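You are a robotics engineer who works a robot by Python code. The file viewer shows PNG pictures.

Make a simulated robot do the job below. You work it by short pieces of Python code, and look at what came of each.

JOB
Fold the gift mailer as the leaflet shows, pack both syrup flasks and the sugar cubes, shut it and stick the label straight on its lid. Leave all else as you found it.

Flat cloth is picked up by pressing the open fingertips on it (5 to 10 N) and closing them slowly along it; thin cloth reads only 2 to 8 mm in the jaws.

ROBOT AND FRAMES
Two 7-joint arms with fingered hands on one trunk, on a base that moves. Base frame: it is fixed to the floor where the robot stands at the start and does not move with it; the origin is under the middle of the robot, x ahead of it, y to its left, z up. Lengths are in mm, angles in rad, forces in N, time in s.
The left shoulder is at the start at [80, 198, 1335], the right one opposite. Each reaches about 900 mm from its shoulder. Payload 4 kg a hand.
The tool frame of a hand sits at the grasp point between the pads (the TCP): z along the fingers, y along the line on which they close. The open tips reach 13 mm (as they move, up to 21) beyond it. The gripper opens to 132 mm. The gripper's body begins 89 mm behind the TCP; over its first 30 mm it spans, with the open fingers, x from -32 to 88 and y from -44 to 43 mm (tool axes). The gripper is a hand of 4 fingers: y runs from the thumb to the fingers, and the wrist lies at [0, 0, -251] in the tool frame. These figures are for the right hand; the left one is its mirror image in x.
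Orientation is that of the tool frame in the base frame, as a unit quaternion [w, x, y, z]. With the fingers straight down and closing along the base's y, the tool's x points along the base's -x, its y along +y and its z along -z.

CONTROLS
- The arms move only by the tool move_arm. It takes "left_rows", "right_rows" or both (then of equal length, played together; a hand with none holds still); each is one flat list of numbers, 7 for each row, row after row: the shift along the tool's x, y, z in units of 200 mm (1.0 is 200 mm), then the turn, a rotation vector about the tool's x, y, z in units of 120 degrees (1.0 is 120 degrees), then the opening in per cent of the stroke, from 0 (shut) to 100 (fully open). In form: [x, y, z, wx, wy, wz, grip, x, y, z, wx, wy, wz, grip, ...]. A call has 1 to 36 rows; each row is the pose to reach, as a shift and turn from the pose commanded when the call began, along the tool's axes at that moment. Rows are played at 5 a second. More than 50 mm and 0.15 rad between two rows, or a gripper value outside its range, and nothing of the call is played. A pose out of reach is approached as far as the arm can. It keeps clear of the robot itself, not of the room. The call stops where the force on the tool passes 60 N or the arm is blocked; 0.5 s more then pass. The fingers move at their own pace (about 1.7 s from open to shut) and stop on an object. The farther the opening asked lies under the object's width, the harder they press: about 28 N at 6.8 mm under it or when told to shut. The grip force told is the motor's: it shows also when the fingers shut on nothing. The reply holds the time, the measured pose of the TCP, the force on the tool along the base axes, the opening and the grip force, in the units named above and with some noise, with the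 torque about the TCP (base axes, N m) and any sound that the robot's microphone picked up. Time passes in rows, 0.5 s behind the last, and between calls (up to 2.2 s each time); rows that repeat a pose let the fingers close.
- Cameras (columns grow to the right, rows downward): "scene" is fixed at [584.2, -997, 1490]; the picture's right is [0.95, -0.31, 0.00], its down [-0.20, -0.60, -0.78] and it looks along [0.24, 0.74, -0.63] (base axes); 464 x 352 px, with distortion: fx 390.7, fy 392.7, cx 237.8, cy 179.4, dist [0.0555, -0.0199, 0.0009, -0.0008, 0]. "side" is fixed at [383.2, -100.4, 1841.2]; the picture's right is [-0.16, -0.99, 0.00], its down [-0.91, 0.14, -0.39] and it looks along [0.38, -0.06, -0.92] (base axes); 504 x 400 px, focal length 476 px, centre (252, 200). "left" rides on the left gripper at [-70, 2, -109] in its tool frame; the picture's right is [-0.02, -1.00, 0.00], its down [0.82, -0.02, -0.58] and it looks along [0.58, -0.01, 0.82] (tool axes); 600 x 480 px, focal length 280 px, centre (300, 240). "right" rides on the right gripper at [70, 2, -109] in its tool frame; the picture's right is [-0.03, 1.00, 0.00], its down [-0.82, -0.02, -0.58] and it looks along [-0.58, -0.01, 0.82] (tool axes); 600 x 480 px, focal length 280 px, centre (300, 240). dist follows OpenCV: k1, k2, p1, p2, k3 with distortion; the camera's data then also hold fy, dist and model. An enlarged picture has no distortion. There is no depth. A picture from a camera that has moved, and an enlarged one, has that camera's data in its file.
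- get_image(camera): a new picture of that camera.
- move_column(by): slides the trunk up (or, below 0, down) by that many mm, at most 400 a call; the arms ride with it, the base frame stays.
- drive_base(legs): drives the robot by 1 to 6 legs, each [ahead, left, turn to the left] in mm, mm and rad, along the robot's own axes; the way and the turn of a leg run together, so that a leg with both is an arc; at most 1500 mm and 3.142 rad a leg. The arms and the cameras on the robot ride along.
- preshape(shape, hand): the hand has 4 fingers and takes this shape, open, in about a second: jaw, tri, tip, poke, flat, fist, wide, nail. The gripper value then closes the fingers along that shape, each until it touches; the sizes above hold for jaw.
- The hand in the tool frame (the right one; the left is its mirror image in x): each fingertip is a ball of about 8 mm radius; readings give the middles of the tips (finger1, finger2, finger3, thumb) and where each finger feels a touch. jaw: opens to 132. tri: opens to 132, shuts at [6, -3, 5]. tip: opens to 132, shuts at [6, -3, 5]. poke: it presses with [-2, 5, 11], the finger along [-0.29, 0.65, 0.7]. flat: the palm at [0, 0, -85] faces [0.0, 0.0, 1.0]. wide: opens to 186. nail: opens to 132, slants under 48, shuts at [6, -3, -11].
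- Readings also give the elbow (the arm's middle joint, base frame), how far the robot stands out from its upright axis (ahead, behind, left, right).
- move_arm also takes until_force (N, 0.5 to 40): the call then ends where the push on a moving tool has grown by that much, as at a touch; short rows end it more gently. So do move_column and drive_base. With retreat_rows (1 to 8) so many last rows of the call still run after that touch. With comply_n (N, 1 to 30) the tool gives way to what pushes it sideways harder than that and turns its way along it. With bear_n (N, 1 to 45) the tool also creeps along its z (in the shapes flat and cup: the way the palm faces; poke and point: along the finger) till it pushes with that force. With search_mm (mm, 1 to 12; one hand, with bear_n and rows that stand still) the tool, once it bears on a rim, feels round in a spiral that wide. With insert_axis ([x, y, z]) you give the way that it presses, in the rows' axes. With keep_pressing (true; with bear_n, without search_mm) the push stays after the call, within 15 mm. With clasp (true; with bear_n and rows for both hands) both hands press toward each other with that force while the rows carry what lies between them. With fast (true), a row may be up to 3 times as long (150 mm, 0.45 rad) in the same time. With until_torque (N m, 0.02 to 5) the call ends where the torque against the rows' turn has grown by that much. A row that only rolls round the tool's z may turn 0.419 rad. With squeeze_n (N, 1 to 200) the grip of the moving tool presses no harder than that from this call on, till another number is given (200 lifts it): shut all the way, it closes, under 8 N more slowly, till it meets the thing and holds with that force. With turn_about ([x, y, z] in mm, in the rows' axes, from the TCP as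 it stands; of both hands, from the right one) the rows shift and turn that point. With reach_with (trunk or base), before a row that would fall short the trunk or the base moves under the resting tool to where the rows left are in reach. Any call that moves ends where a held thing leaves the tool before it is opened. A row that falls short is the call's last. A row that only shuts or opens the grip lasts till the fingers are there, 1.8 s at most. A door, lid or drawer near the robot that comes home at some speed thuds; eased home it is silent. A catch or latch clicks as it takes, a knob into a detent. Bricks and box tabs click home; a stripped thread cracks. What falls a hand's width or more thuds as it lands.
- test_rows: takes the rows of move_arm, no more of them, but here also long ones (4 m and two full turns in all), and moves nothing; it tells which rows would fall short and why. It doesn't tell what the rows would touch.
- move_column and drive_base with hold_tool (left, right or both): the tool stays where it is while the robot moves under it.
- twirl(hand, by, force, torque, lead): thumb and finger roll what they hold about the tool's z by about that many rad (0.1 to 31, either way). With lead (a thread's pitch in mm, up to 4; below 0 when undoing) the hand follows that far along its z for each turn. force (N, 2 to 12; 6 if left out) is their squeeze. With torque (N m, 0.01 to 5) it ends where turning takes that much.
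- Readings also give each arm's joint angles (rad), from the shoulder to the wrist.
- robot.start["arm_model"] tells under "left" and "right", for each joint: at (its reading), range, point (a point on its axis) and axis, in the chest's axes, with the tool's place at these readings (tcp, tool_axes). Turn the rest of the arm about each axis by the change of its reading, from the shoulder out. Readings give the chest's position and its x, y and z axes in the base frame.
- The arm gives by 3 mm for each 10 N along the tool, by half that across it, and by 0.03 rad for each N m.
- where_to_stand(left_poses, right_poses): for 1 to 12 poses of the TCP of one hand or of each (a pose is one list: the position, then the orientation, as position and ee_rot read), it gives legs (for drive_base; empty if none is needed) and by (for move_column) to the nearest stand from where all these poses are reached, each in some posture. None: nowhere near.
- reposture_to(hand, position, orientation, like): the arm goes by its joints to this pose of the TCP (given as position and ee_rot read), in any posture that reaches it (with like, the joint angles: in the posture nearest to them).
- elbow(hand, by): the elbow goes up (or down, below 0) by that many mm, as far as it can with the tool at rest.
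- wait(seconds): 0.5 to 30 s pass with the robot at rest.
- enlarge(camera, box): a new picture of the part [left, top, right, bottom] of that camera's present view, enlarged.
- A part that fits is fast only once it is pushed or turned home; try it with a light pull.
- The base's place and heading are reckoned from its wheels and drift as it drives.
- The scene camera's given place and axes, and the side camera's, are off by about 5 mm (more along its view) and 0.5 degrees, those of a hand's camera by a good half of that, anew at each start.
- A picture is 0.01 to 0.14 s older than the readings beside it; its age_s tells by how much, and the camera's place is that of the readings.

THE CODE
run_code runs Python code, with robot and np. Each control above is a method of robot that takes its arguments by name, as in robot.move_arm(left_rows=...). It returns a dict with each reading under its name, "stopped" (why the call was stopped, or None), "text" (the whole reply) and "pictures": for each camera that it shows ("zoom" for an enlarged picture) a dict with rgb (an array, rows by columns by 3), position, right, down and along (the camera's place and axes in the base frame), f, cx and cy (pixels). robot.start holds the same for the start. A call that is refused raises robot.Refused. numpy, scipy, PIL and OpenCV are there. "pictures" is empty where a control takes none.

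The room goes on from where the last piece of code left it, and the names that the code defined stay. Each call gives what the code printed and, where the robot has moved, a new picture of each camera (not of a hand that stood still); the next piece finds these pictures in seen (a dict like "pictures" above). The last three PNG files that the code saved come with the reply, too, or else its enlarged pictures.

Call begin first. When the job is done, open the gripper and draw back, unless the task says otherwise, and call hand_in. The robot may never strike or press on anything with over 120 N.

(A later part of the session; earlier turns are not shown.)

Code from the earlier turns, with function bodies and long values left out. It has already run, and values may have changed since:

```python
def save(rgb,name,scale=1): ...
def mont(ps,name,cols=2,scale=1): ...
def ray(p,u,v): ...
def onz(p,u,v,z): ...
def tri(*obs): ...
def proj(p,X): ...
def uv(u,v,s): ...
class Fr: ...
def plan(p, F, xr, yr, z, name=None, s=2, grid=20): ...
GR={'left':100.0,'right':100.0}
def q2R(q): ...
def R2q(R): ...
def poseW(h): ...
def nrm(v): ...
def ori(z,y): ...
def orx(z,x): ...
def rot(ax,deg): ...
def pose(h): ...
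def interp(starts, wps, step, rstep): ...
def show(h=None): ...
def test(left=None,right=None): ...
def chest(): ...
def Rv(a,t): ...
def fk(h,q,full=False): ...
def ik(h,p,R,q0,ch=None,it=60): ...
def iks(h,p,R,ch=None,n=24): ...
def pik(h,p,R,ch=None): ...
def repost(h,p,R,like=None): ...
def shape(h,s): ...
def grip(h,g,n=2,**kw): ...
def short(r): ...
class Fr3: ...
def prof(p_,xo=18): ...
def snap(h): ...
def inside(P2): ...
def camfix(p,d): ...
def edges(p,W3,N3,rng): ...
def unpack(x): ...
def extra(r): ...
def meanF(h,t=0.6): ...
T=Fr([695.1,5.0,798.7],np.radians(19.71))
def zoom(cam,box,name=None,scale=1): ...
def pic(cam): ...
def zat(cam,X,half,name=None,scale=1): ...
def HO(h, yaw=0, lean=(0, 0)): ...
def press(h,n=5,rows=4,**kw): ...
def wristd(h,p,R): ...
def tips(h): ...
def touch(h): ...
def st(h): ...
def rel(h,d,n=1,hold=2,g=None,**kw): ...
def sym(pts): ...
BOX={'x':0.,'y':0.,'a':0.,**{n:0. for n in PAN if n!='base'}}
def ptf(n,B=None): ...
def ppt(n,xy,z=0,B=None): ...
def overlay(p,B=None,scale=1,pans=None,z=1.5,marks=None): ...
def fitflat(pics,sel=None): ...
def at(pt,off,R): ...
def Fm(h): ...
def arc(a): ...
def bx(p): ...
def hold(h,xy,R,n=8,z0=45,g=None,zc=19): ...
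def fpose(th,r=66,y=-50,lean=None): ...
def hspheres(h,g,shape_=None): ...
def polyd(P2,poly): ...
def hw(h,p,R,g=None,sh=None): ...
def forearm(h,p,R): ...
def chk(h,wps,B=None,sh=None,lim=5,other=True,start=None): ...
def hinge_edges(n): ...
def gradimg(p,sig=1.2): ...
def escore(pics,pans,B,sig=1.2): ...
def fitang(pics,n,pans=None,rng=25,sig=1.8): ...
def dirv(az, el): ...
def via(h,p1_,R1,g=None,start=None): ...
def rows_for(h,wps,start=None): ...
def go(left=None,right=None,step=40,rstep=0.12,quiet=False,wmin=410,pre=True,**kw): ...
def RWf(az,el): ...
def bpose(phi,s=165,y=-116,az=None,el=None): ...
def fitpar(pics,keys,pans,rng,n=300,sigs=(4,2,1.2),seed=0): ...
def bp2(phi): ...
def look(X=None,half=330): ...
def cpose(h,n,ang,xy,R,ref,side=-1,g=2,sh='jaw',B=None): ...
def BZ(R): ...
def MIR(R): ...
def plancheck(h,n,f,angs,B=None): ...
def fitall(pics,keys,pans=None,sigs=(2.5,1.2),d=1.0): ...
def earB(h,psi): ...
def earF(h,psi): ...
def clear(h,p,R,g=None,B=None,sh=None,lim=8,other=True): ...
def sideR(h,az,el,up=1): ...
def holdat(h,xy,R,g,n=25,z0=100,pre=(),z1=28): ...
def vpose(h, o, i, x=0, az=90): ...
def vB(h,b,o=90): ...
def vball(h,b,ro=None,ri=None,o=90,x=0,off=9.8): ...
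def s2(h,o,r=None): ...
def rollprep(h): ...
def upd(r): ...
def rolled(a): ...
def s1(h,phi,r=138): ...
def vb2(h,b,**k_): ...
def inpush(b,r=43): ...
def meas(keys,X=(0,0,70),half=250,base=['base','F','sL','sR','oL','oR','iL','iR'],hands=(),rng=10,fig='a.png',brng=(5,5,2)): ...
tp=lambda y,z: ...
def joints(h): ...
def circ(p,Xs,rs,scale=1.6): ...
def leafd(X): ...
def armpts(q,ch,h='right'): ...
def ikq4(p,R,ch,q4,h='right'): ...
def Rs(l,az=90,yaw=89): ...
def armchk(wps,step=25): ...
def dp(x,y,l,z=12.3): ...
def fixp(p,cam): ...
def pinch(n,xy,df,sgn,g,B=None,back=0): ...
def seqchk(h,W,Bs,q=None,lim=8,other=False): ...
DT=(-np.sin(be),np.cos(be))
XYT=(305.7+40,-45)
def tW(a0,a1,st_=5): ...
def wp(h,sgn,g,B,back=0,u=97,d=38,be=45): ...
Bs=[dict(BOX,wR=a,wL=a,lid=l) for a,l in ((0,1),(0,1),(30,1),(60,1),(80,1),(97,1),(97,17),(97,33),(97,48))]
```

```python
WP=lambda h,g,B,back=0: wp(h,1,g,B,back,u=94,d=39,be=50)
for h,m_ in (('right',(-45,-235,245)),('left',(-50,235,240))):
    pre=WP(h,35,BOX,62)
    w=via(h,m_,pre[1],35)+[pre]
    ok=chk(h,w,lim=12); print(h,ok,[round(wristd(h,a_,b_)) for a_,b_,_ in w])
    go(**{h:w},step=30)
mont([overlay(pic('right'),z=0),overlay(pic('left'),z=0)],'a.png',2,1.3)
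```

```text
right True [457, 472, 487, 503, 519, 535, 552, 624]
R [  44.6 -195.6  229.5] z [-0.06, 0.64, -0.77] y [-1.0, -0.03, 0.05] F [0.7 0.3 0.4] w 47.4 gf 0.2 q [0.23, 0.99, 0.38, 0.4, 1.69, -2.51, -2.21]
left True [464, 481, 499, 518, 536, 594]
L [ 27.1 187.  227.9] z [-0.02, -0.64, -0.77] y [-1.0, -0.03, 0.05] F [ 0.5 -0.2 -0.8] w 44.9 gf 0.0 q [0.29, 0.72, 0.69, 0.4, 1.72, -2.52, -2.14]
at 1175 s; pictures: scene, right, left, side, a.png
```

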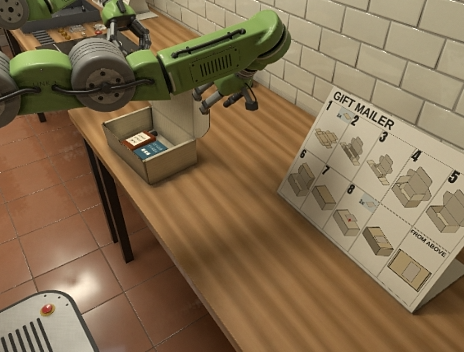

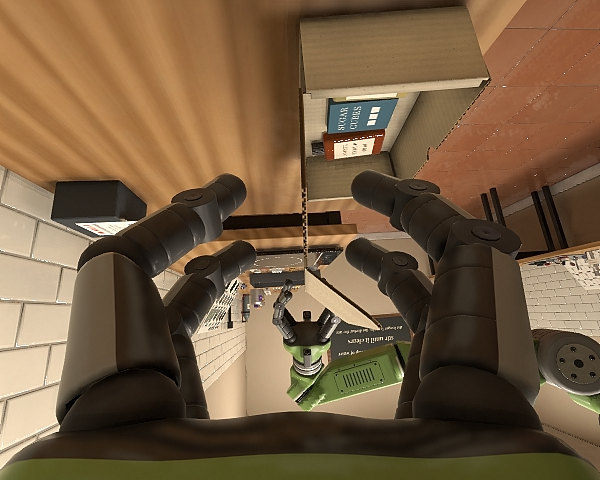

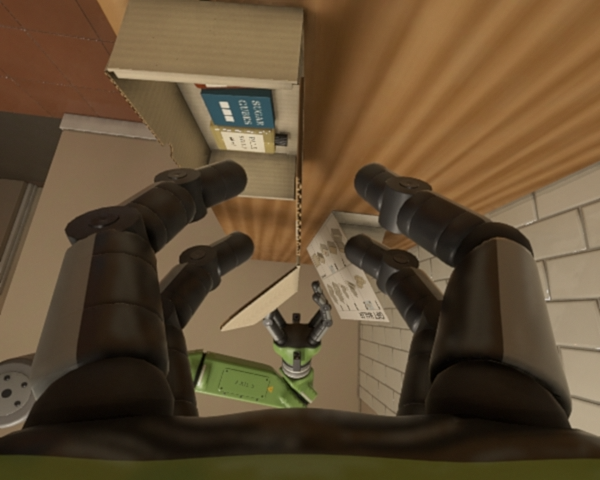

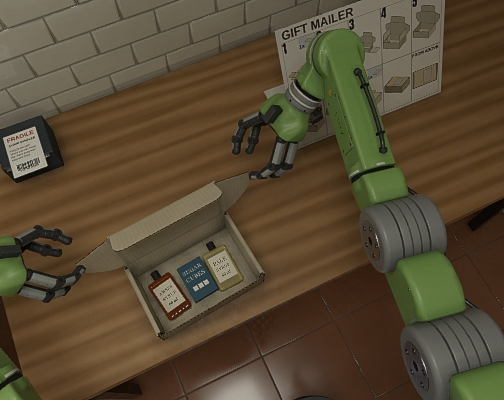

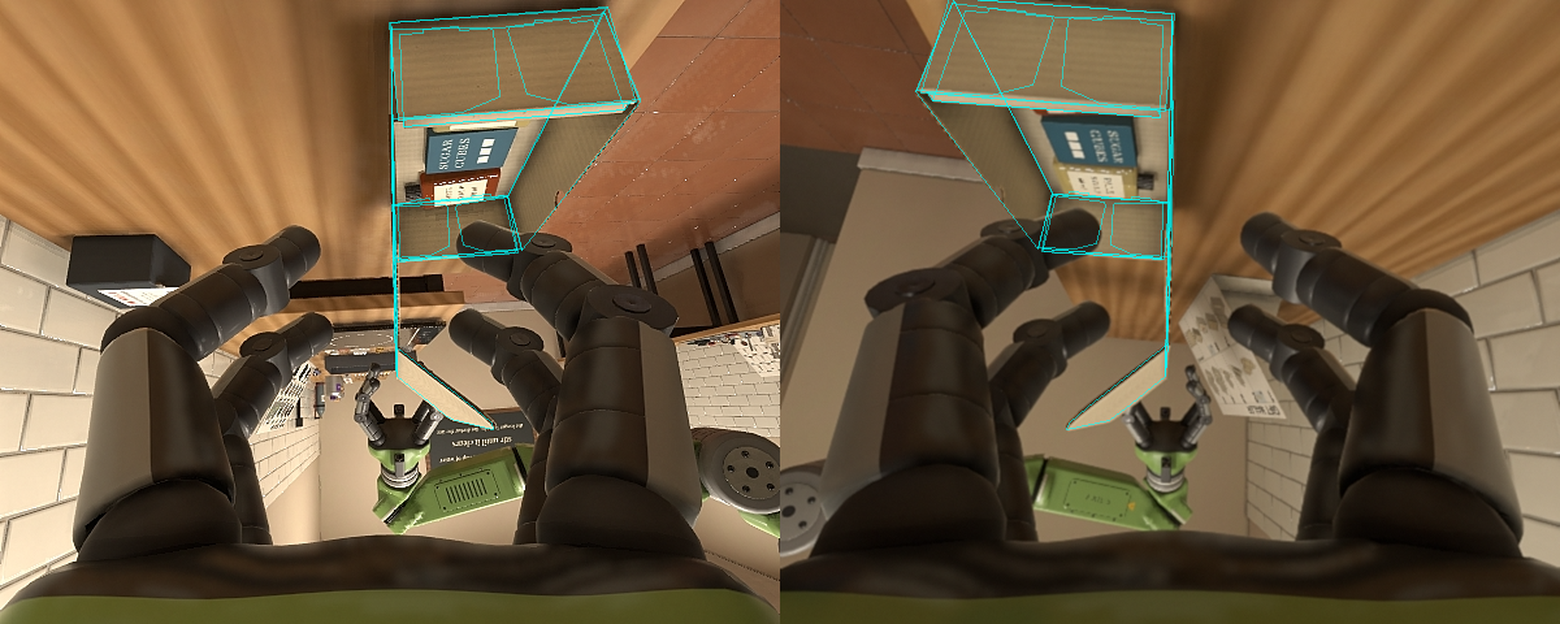

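```python
go(left=WP('left',35,BOX),right=WP('right',35,BOX),step=12,until_force=4,quiet=True)
print([ (WP(h,0,BOX)[0]-pose(h)[0]).round(1) for h in('left','right')])
def grip2(g,n=2,**kw):
    r=upd(robot.move_arm(left_rows=[0,0,0,0,0,0,float(g)]*n,right_rows=[0,0,0,0,0,0,float(g)]*n,**kw)); GR['left']=GR['right']=float(g); extra(r); return r
grip2(0,2,squeeze_n=20); show(); print(touch('left'),touch('right'))
def both(Bs,**kw):
    return go(left=[WP('left',0,B) for B in Bs],right=[WP('right',0,B) for B in Bs],**kw)
both([dict(BOX,wR=a,wL=a) for a in np.linspace(0,55,13)[1:]],rstep=0.1)
def view(B,name='a.png',X=(20,0,120),half=230):
    P_=[pic('right'),pic('left'),zat('scene',bx(X),half),zat('side',bx(X),half)]
    mont([overlay(P_[0],B,z=0),overlay(P_[1],B,z=0),overlay(P_[2],B,1.29),overlay(P_[3],B,1.19)],name,2,1.2); return P_
P_=view(dict(BOX,wR=51,wL=51))
```

```text
[array([-0.2,  0.2,  0.3]), array([ 1.3, -0.5,  1.7])]
L [ 26.6 147.  179.9] z [-0.02, -0.65, -0.76] y [-1.0, -0.03, 0.05] F [ 0.4 -1.3  0.1] w 0.0 gf 19.7 q [0.22, 0.63, 0.61, 0.52, 1.61, -2.37, -2.22]
R [  36.1 -155.1  178.8] z [-0.06, 0.64, -0.76] y [-1.0, -0.03, 0.05] F [-0.6  3.3  0.3] w 0.3 gf 19.8 q [0.17, 0.86, 0.3, 0.58, 1.6, -2.38, -2.28]
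[[-19.2, 3.2, 4.8], [18.0, 1.1, 4.4], [19.1, -1.9, 4.4], [-18.0, 0.2, 4.8]] [[19.2, 2.4, 3.5], [-17.8, 0.7, 3.5], [-18.2, -2.1, 3.9], [18.4, -0.7, 5.0]]
L [ -8.8 130.1 182. ] z [0.5, -0.35, -0.79] y [-0.54, -0.84, 0.03] F [-0.6 -1.9 -1. ] w 0.0 gf 19.8 q [0.08, -0.18, 1.04, 1.24, 1.0, -1.9, -1.49]
R [   1.  -139.1  182.2] z [0.47, 0.38, -0.8] y [-0.6, 0.8, 0.02] F [ 0.5  1.  -1.1] w 0.3 gf 20.3 q [0.06, 0.03, 0.77, 1.35, 1.09, -2.0, -1.49]
at 1185 s; pictures: scene, right, left, side, a.png
```

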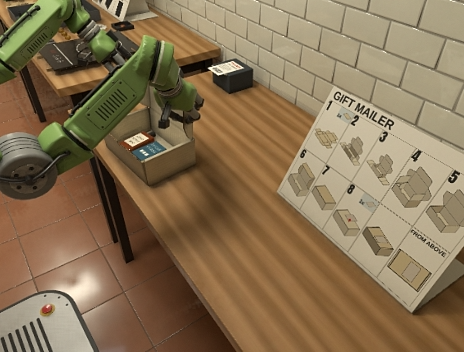

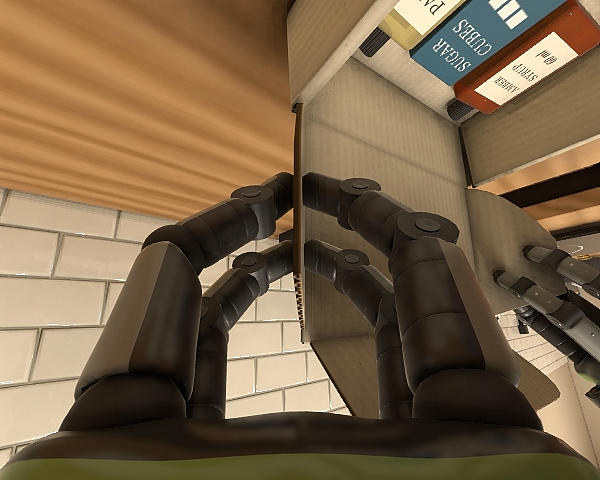

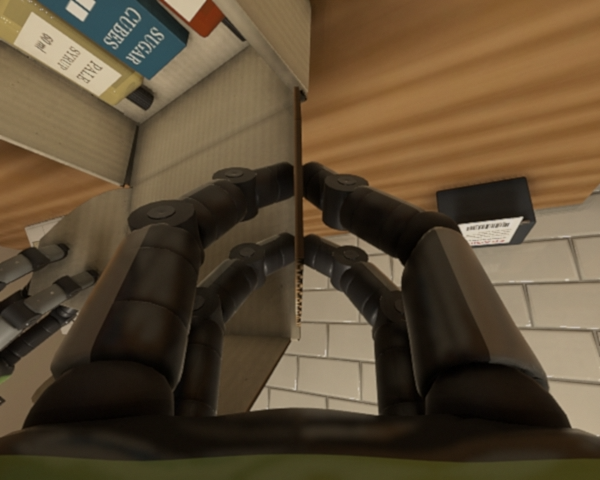

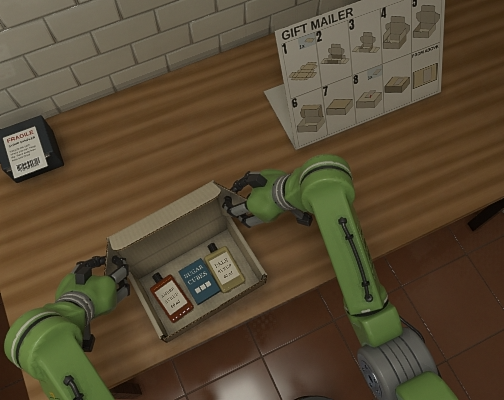

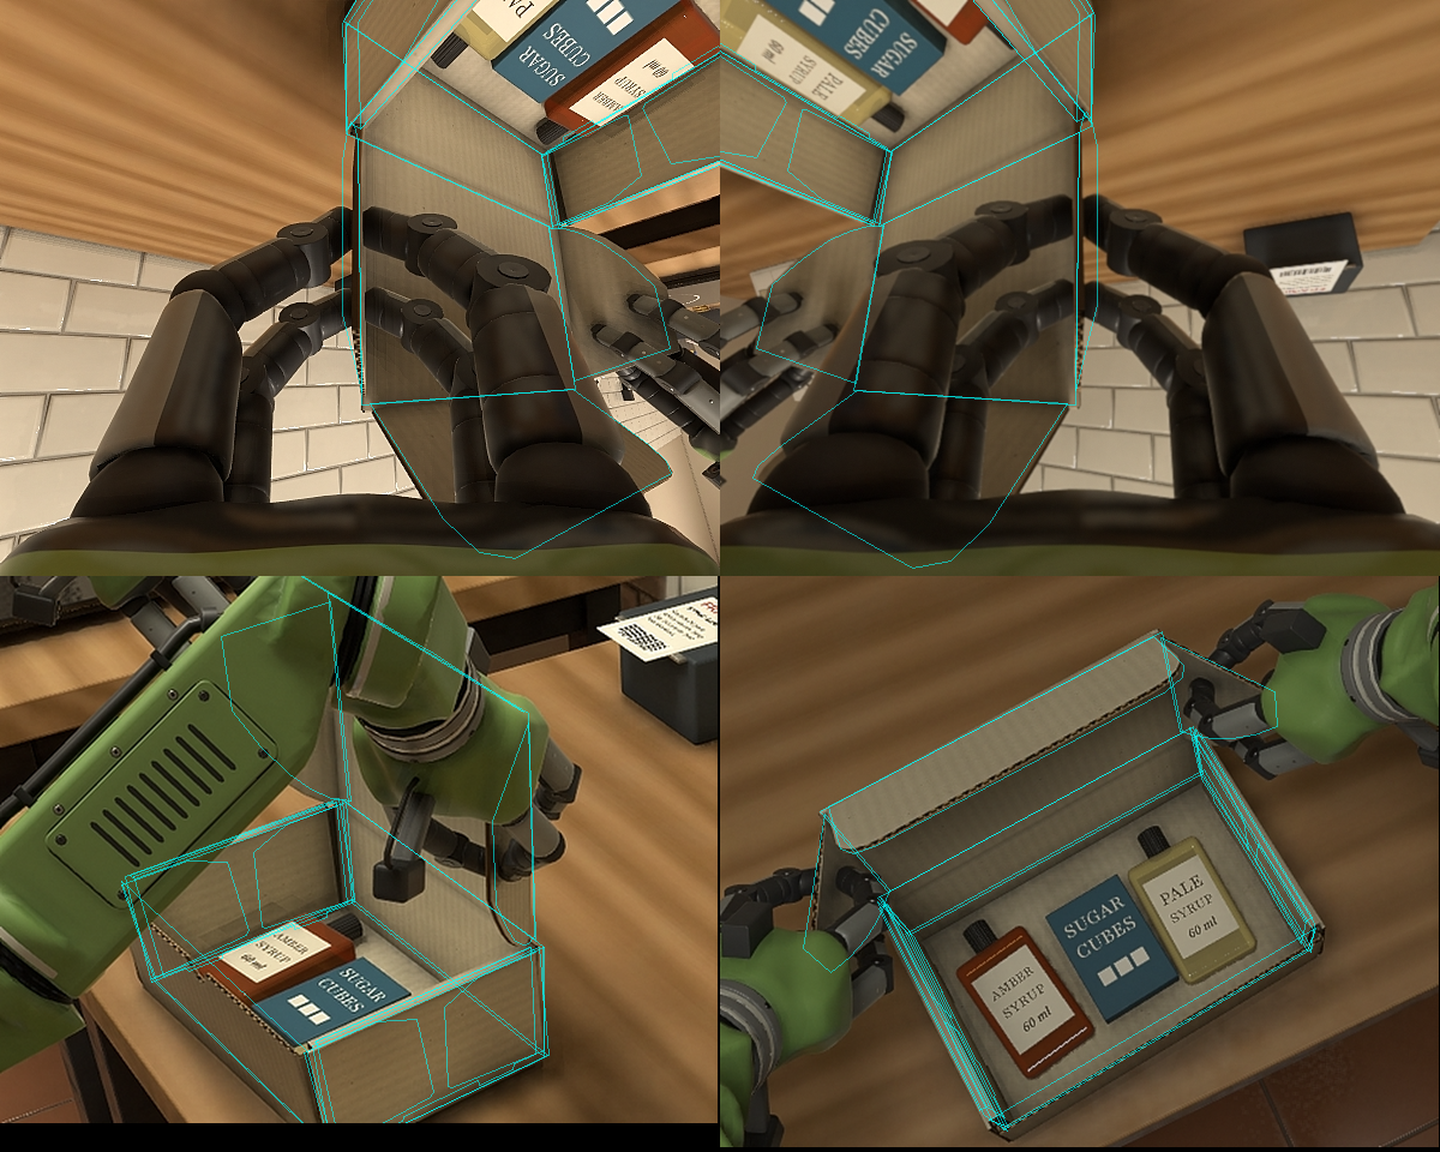

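```python
B0=dict(BOX); BOX.update(wR=54,wL=54)
fitpar(P_[2:],['x','y','a'],['base','F','oR','oL'],(6,3,1.5),n=80,sigs=(2.5,1.2))
fitpar(P_,['B','lid'],['B','lid','tuck'],(4,5),n=60,sigs=(2.5,1.2))
z1=zoom('right',(250,50,375,150)); z2=zoom('left',(235,40,360,140)); z3=zat('scene',bx((0,-115,50)),110)
mont([overlay(z1,z=0),overlay(z2,z=0),overlay(z3,scale=1.29),overlay(P_[3],scale=1.19)],'a.png',2,1.2)
print(meanF('left'),meanF('right'))
```

```text
{'x': -60.06, 'y': -3.51, 'a': 3.71} 25.9
{'B': 89.27, 'lid': -5.63} 10.9
[-0.9 -2.  -0.8] [ 0.1  1.6 -1.2]
at 1186 s; pictures: scene, side, a.png
```

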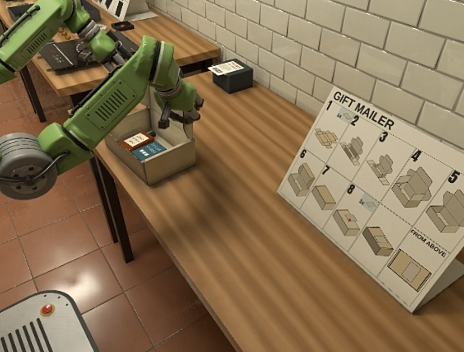

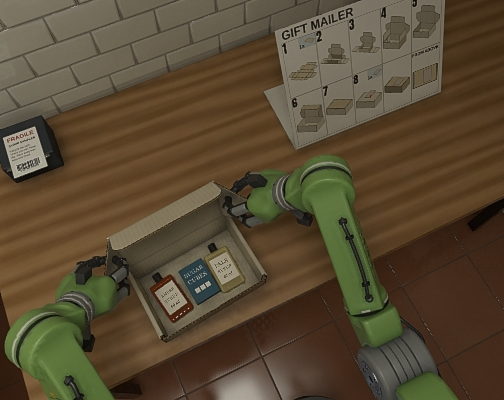

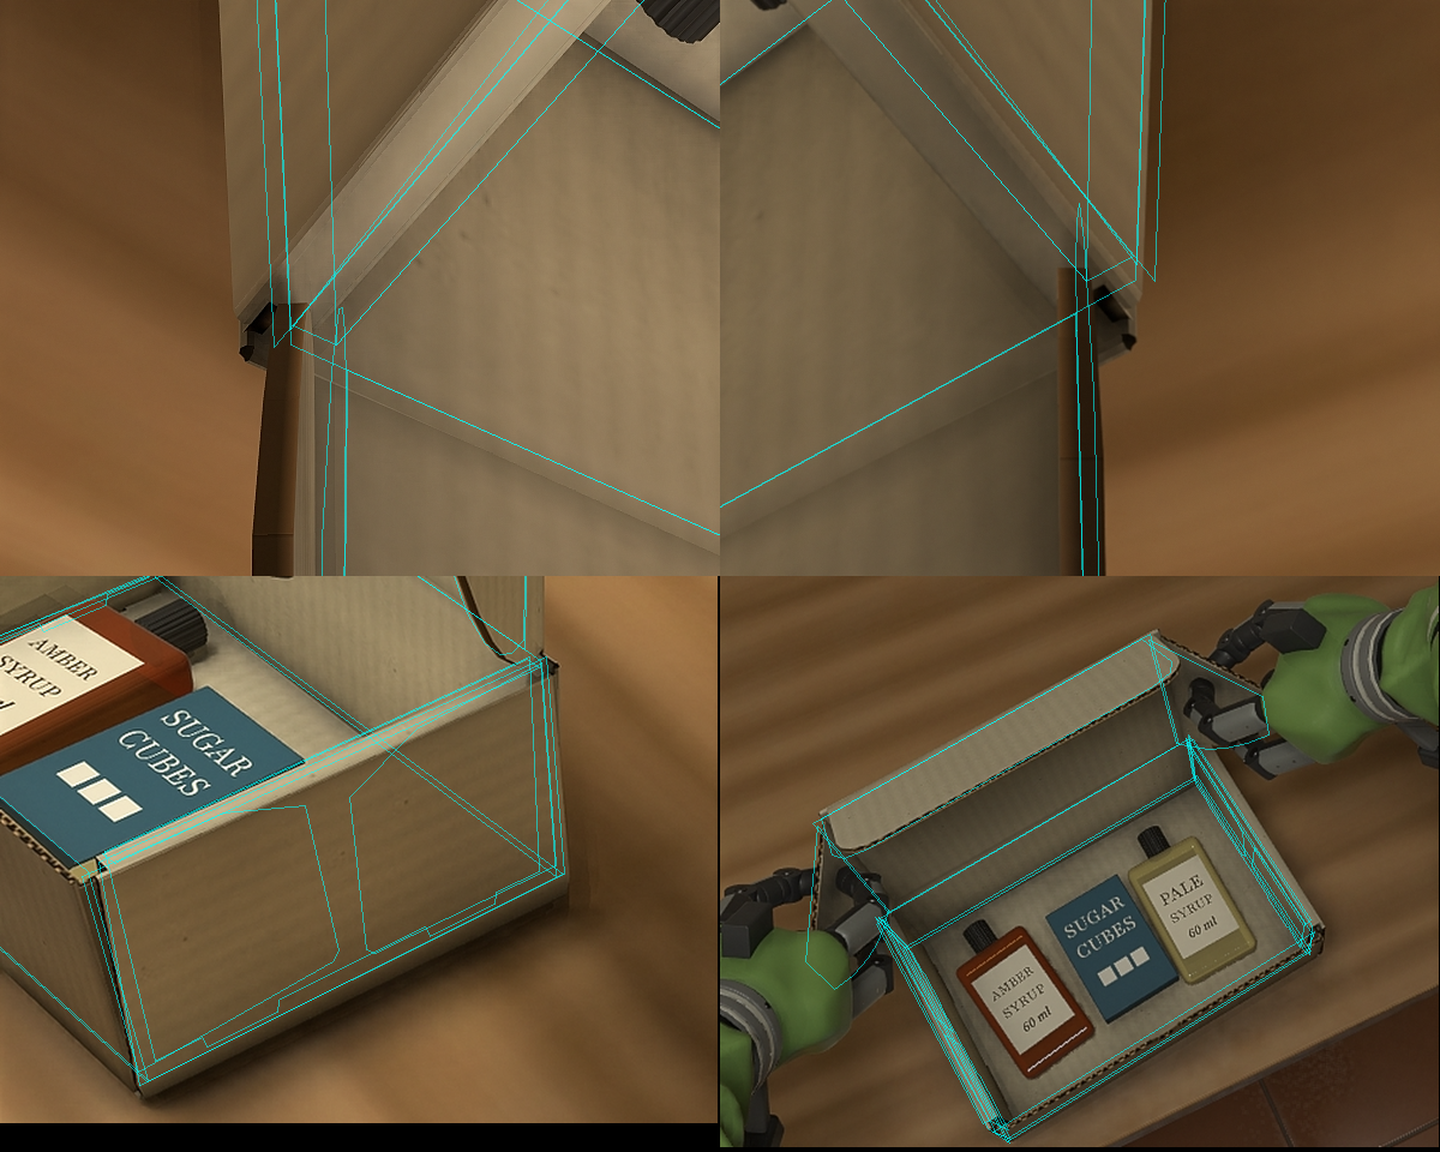

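```python
BOX.update(B0); BOX.update(wR=54,wL=54)
k=1.2*1.29
for nm,u,v in (('FRbot',148,1101),('BRbot',570,905)):
    X=T.l(onz(z3,u/k,(v-576)/k,798.7+0.5)); print(nm,X.round(1),(rot('z',-BOX['a'])@(X-[BOX['x'],BOX['y'],0])).round(1))
Bt=dict(BOX,x=BOX['x']-5,B=84,lid=2)
mont([overlay(z1,Bt,z=0),overlay(z2,Bt,z=0),overlay(z3,Bt,scale=1.29),overlay(P_[3],Bt,scale=1.19)],'a.png',2,1.2)
```

```text
FRbot [-131.2 -132.9    0.5] [ -80.4 -122.9    0.5]
BRbot [  18.6 -129.7    0.5] [  69.5 -125.1    0.5]
at 1186 s; pictures: a.png
```

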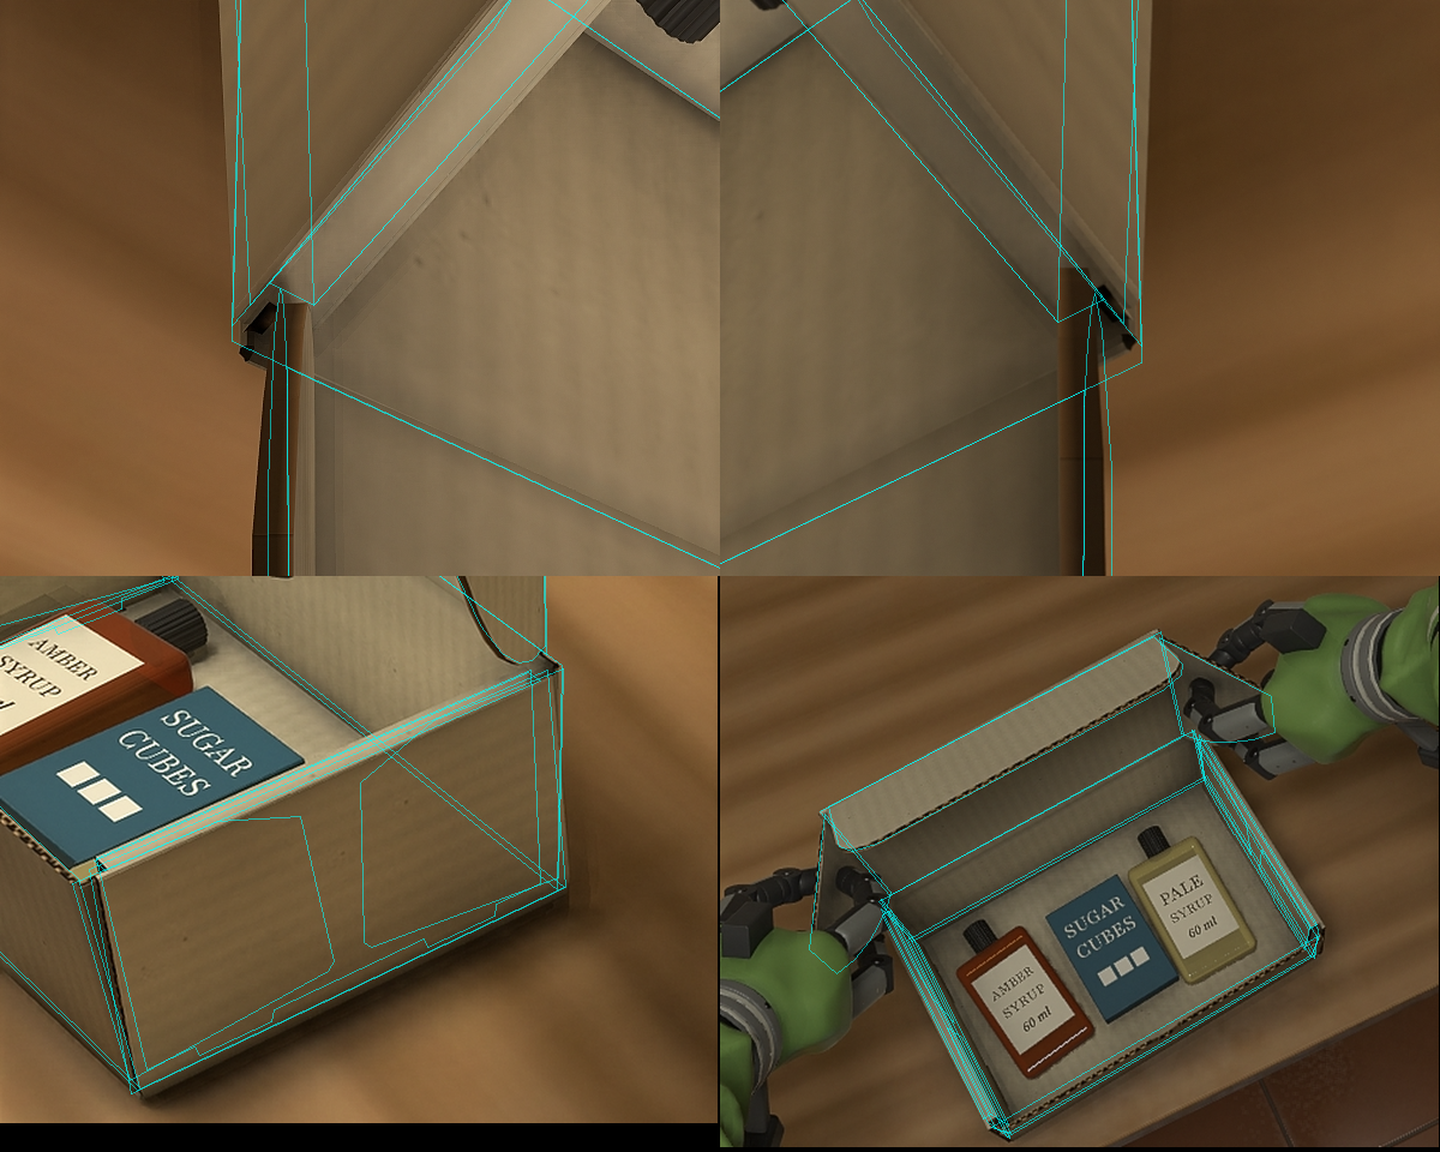

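```python
BOX.update(x=-59.3,B=86,lid=-1.2)
both([dict(BOX,wR=a,wL=a) for a in np.linspace(55,94,10)[1:]],rstep=0.06,until_force=10)
BOX.update(wR=93,wL=93)
P_=view(BOX)
z1=zoom('right',(235,30,365,134)); z2=zoom('left',(235,30,365,134)); mont([z1,z2],'b.png',2)
```

```text
Traceback (most recent call last):
  File "code162", line 2, in <module>
    both([dict(BOX,wR=a,wL=a) for a in np.linspace(55,94,10)[1:]],rstep=0.06,until_force=10)
    ~~~~^^^^^^^^^^^^^^^^^^^^^^^^^^^^^^^^^^^^^^^^^^^^^^^^^^^^^^^^^^^^^^^^^^^^^^^^^^^^^^^^^^^^
  File "code159", line 7, in both
    return go(left=[WP('left',0,B) for B in Bs],right=[WP('right',0,B) for B in Bs],**kw)
  File "code43", line 22, in go
    if min(d)<min(wmin,d0-3): raise RuntimeError(f'{h} wrist too near {min(d):.0f}')
                              ^^^^^^^^^^^^^^^^^^^^^^^^^^^^^^^^^^^^^^^^^^^^^^^^^^^^^^
RuntimeError: left wrist too near 406
at 1186 s; pictures: none, as the robot has not moved
```

```python
both([dict(BOX,wR=a,wL=a) for a in np.linspace(55,94,10)[1:]],rstep=0.06,until_force=10,wmin=398)
BOX.update(wR=93,wL=93)
P_=view(BOX)
z1=zoom('right',(235,30,365,134)); z2=zoom('left',(235,30,365,134)); mont([z1,z2],'b.png',2)
```

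```text
L [-13.1 100.1 184.5] z [0.56, 0.06, -0.82] y [0.11, -0.99, -0.0] F [-0.1  1.2  1.4] w 0.0 gf 20.2 q [-0.26, -0.22, 1.11, 1.23, 0.39, -1.88, -0.65]
R [  -6.4 -112.   183.6] z [0.57, -0.03, -0.82] y [0.04, 1.0, -0.01] F [-0.3 -2.1 -2. ] w 0.2 gf 19.8 q [-0.26, -0.05, 0.83, 1.4, 0.46, -1.94, -0.71]
at 1190 s; pictures: scene, right, left, side, a.png, b.png
```

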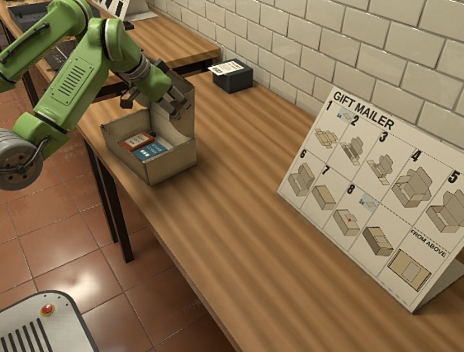

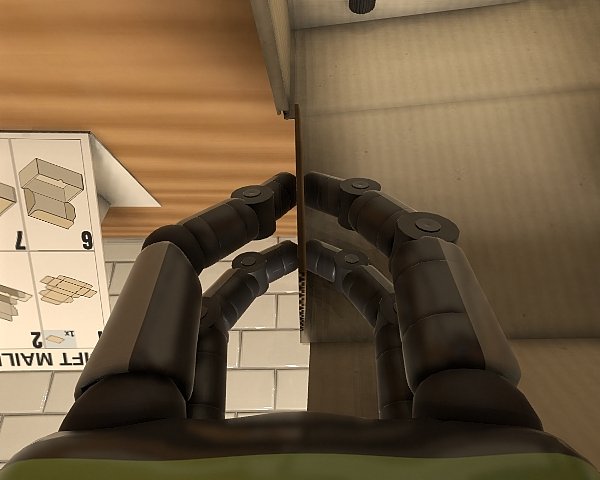

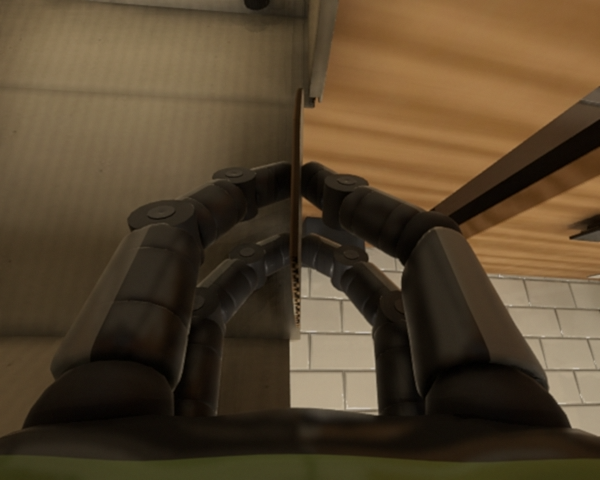

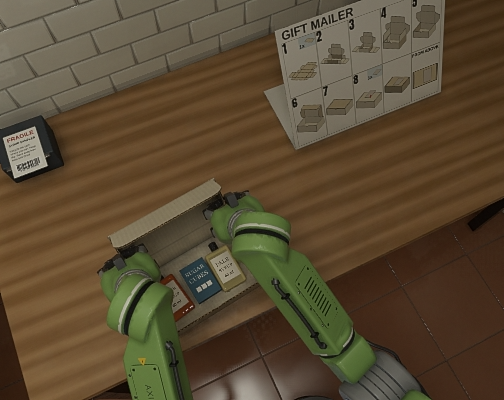

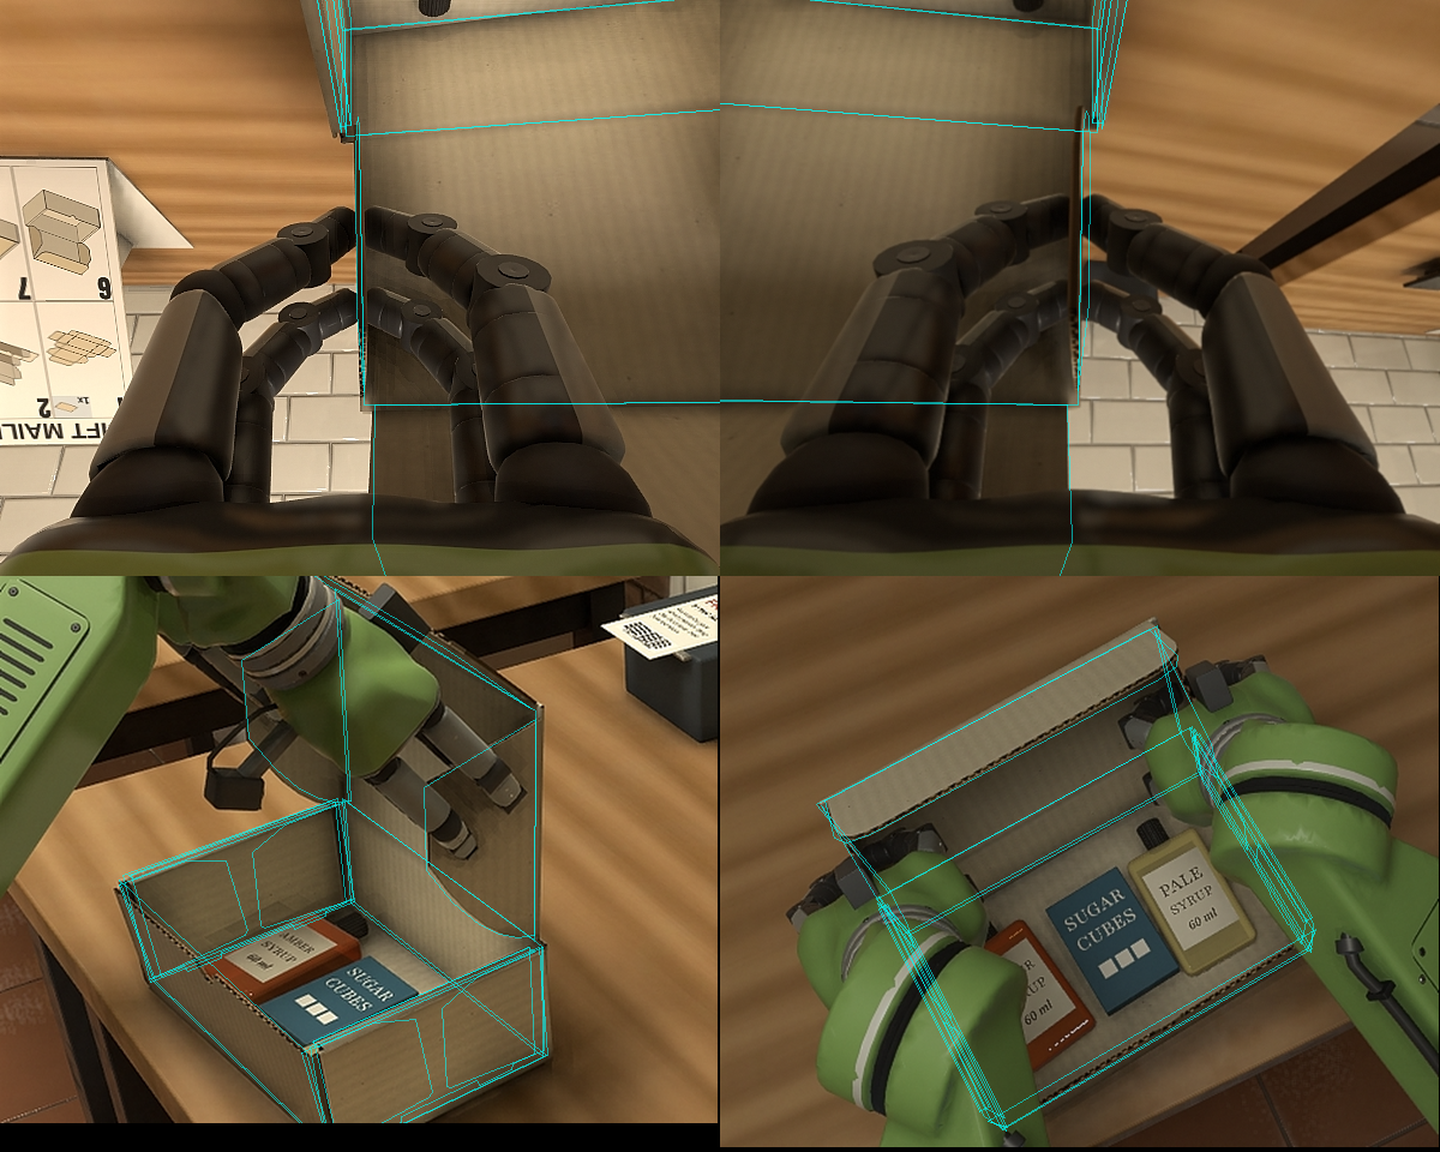

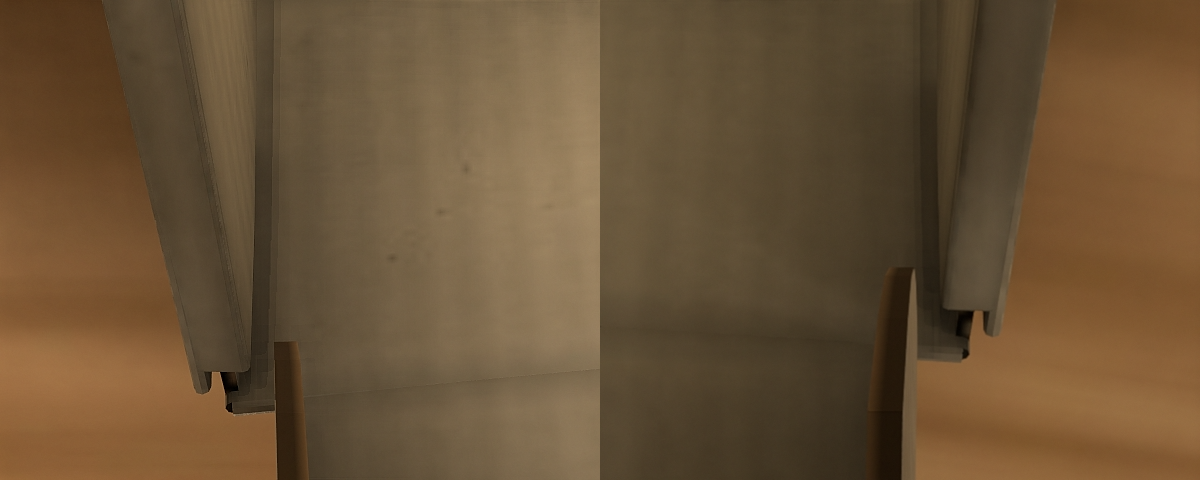

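```python
BOX.update(wR=94,wL=94)
both([dict(BOX,lid=l) for l in np.linspace(-1.2,24,8)[1:]],rstep=0.06,until_force=10,wmin=398)
BOX['lid']=24
P_=view(BOX)
```

```text
L [-54.7  97.9 163.8] z [0.86, 0.07, -0.5] y [0.1, -0.99, 0.03] F [-1.7 -0.1  3.5] w 0.0 gf 20.1 q [-0.38, -0.58, 0.85, 1.66, -0.17, -1.18, -0.68]
R [ -47.2 -112.4  162.2] z [0.87, -0.01, -0.5] y [0.02, 1.0, 0.03] F [ 0.2 -2.  -0.9] w 0.0 gf 19.8 q [-0.34, -0.4, 0.6, 1.8, -0.02, -1.18, -0.85]
at 1194 s; pictures: scene, right, left, side, a.png
```

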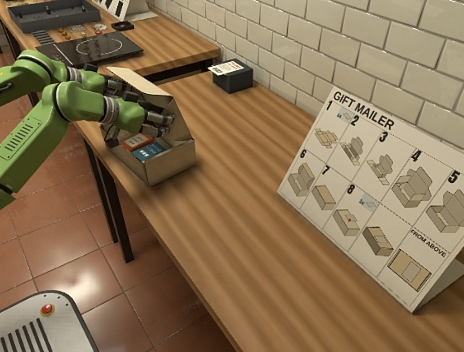

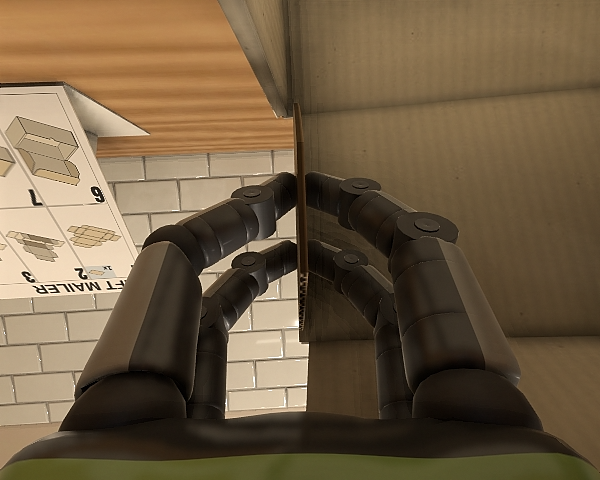

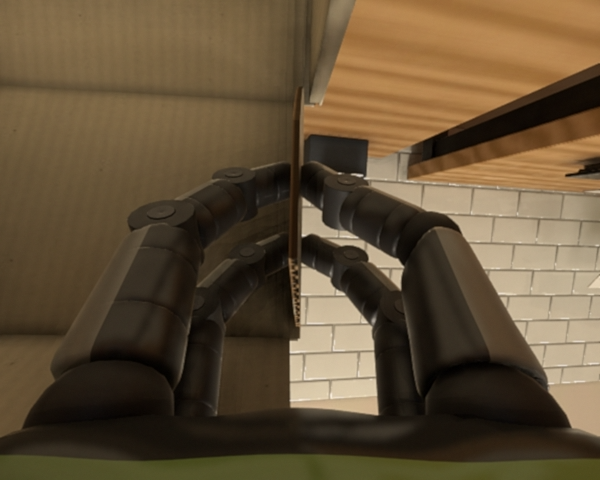

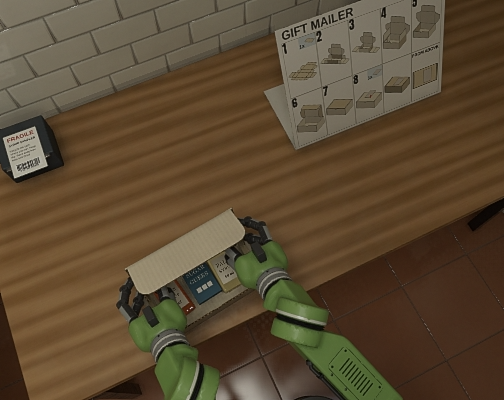

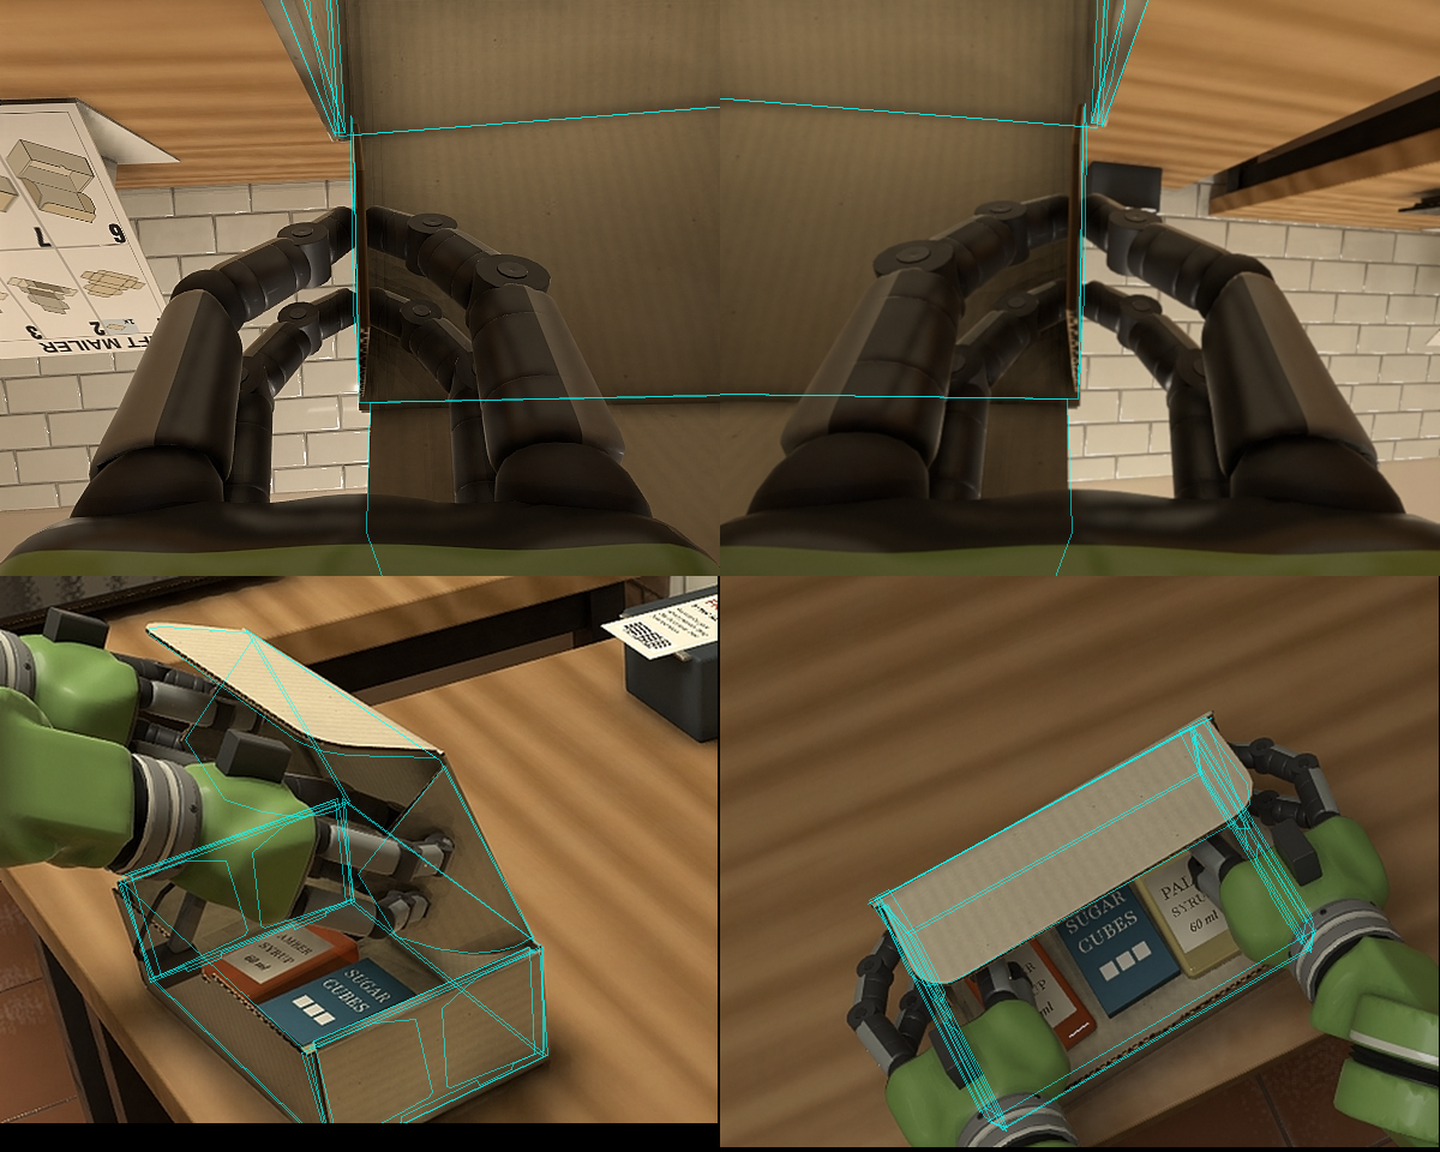

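```python
r=upd(robot.drive_base(legs=[[-70,0,0]],hold_tool='both')); extra(r); show(); print(chest()[0])
print([ (WP(h,0,BOX)[0]-pose(h)[0]).round(1) for h in('left','right')])
Bs=[dict(BOX,lid=l) for l in (24,35,47)]
for h in('right','left'): seqchk(h,[WP(h,3,B) for B in Bs],Bs,lim=14)
P_=view(BOX)
```

```text
L [-54.8  98.  163.3] z [0.86, 0.07, -0.5] y [0.1, -0.99, 0.02] F [-2.3  0.3  4.8] w 0.0 gf 20.2 q [-0.3, -0.34, 0.83, 1.44, -0.13, -1.12, -0.77]
R [ -47.7 -114.7  161.3] z [0.86, -0.01, -0.5] y [0.03, 1.0, 0.03] F [ 0.1  1.  -1.5] w 0.0 gf 19.9 q [-0.28, -0.19, 0.58, 1.58, 0.02, -1.13, -0.93]
[-688.8   -2.8  507.4]
[array([ 0.8,  1.6, -3.2]), array([ 1.3,  1.3, -1.2])]
[ -46. -113.  160.] z [ 0.9 -0.  -0.5] x [-0.5  0.  -0.9] {'wR': (-1, 'dist+')} 493 [-0.3, -0.2, 0.6, 1.6, 0.0, -1.1, -0.9] 0.97 
[ -60. -114.  145.] z [ 0.9 -0.  -0.3] x [-0.3  0.  -0.9] {'wR': (-1, 'dist-')} 508 [-0.3, -0.2, 0.4, 1.7, -0.3, -0.8, -0.9] 0.84 
[ -71. -114.  125.] z [ 1.  -0.  -0.1] x [-0.1  0.1 -1. ] {'wR': (-1, 'dist+'), 'oR': (13, 'dist-'), 'sR': (13, 'dist-'), 'iR': (13, 'dist-')} 542 [-0.3, -0.2, 0.2, 1.6, -0.9, -0.4, -0.4] 0.65 
[-54. 100. 160.] z [ 0.9  0.1 -0.5] x [0.5 0.1 0.9] {'wL': (-1, 'dist-')} 493 [-0.3, -0.3, 0.8, 1.5, -0.1, -1.1, -0.8] 0.85 
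[-67.  99. 145.] z [ 0.9  0.1 -0.3] x [0.3 0.1 0.9] {'wL': (-1, 'dist+')} 503 [-0.3, -0.3, 0.5, 1.6, -0.4, -0.8, -0.6] 0.84 
[-78.  99. 125.] z [ 1.   0.1 -0.1] x [0.1 0.1 1. ] {'wL': (-1, 'dist+'), 'oL': (13, 'dist-'), 'sL': (13, 'dist-'), 'iL': (13, 'dist-')} 538 [-0.4, -0.2, 0.2, 1.6, -1.1, -0.6, -0.1] 0.7
at 1196 s; pictures: scene, side, a.png
```

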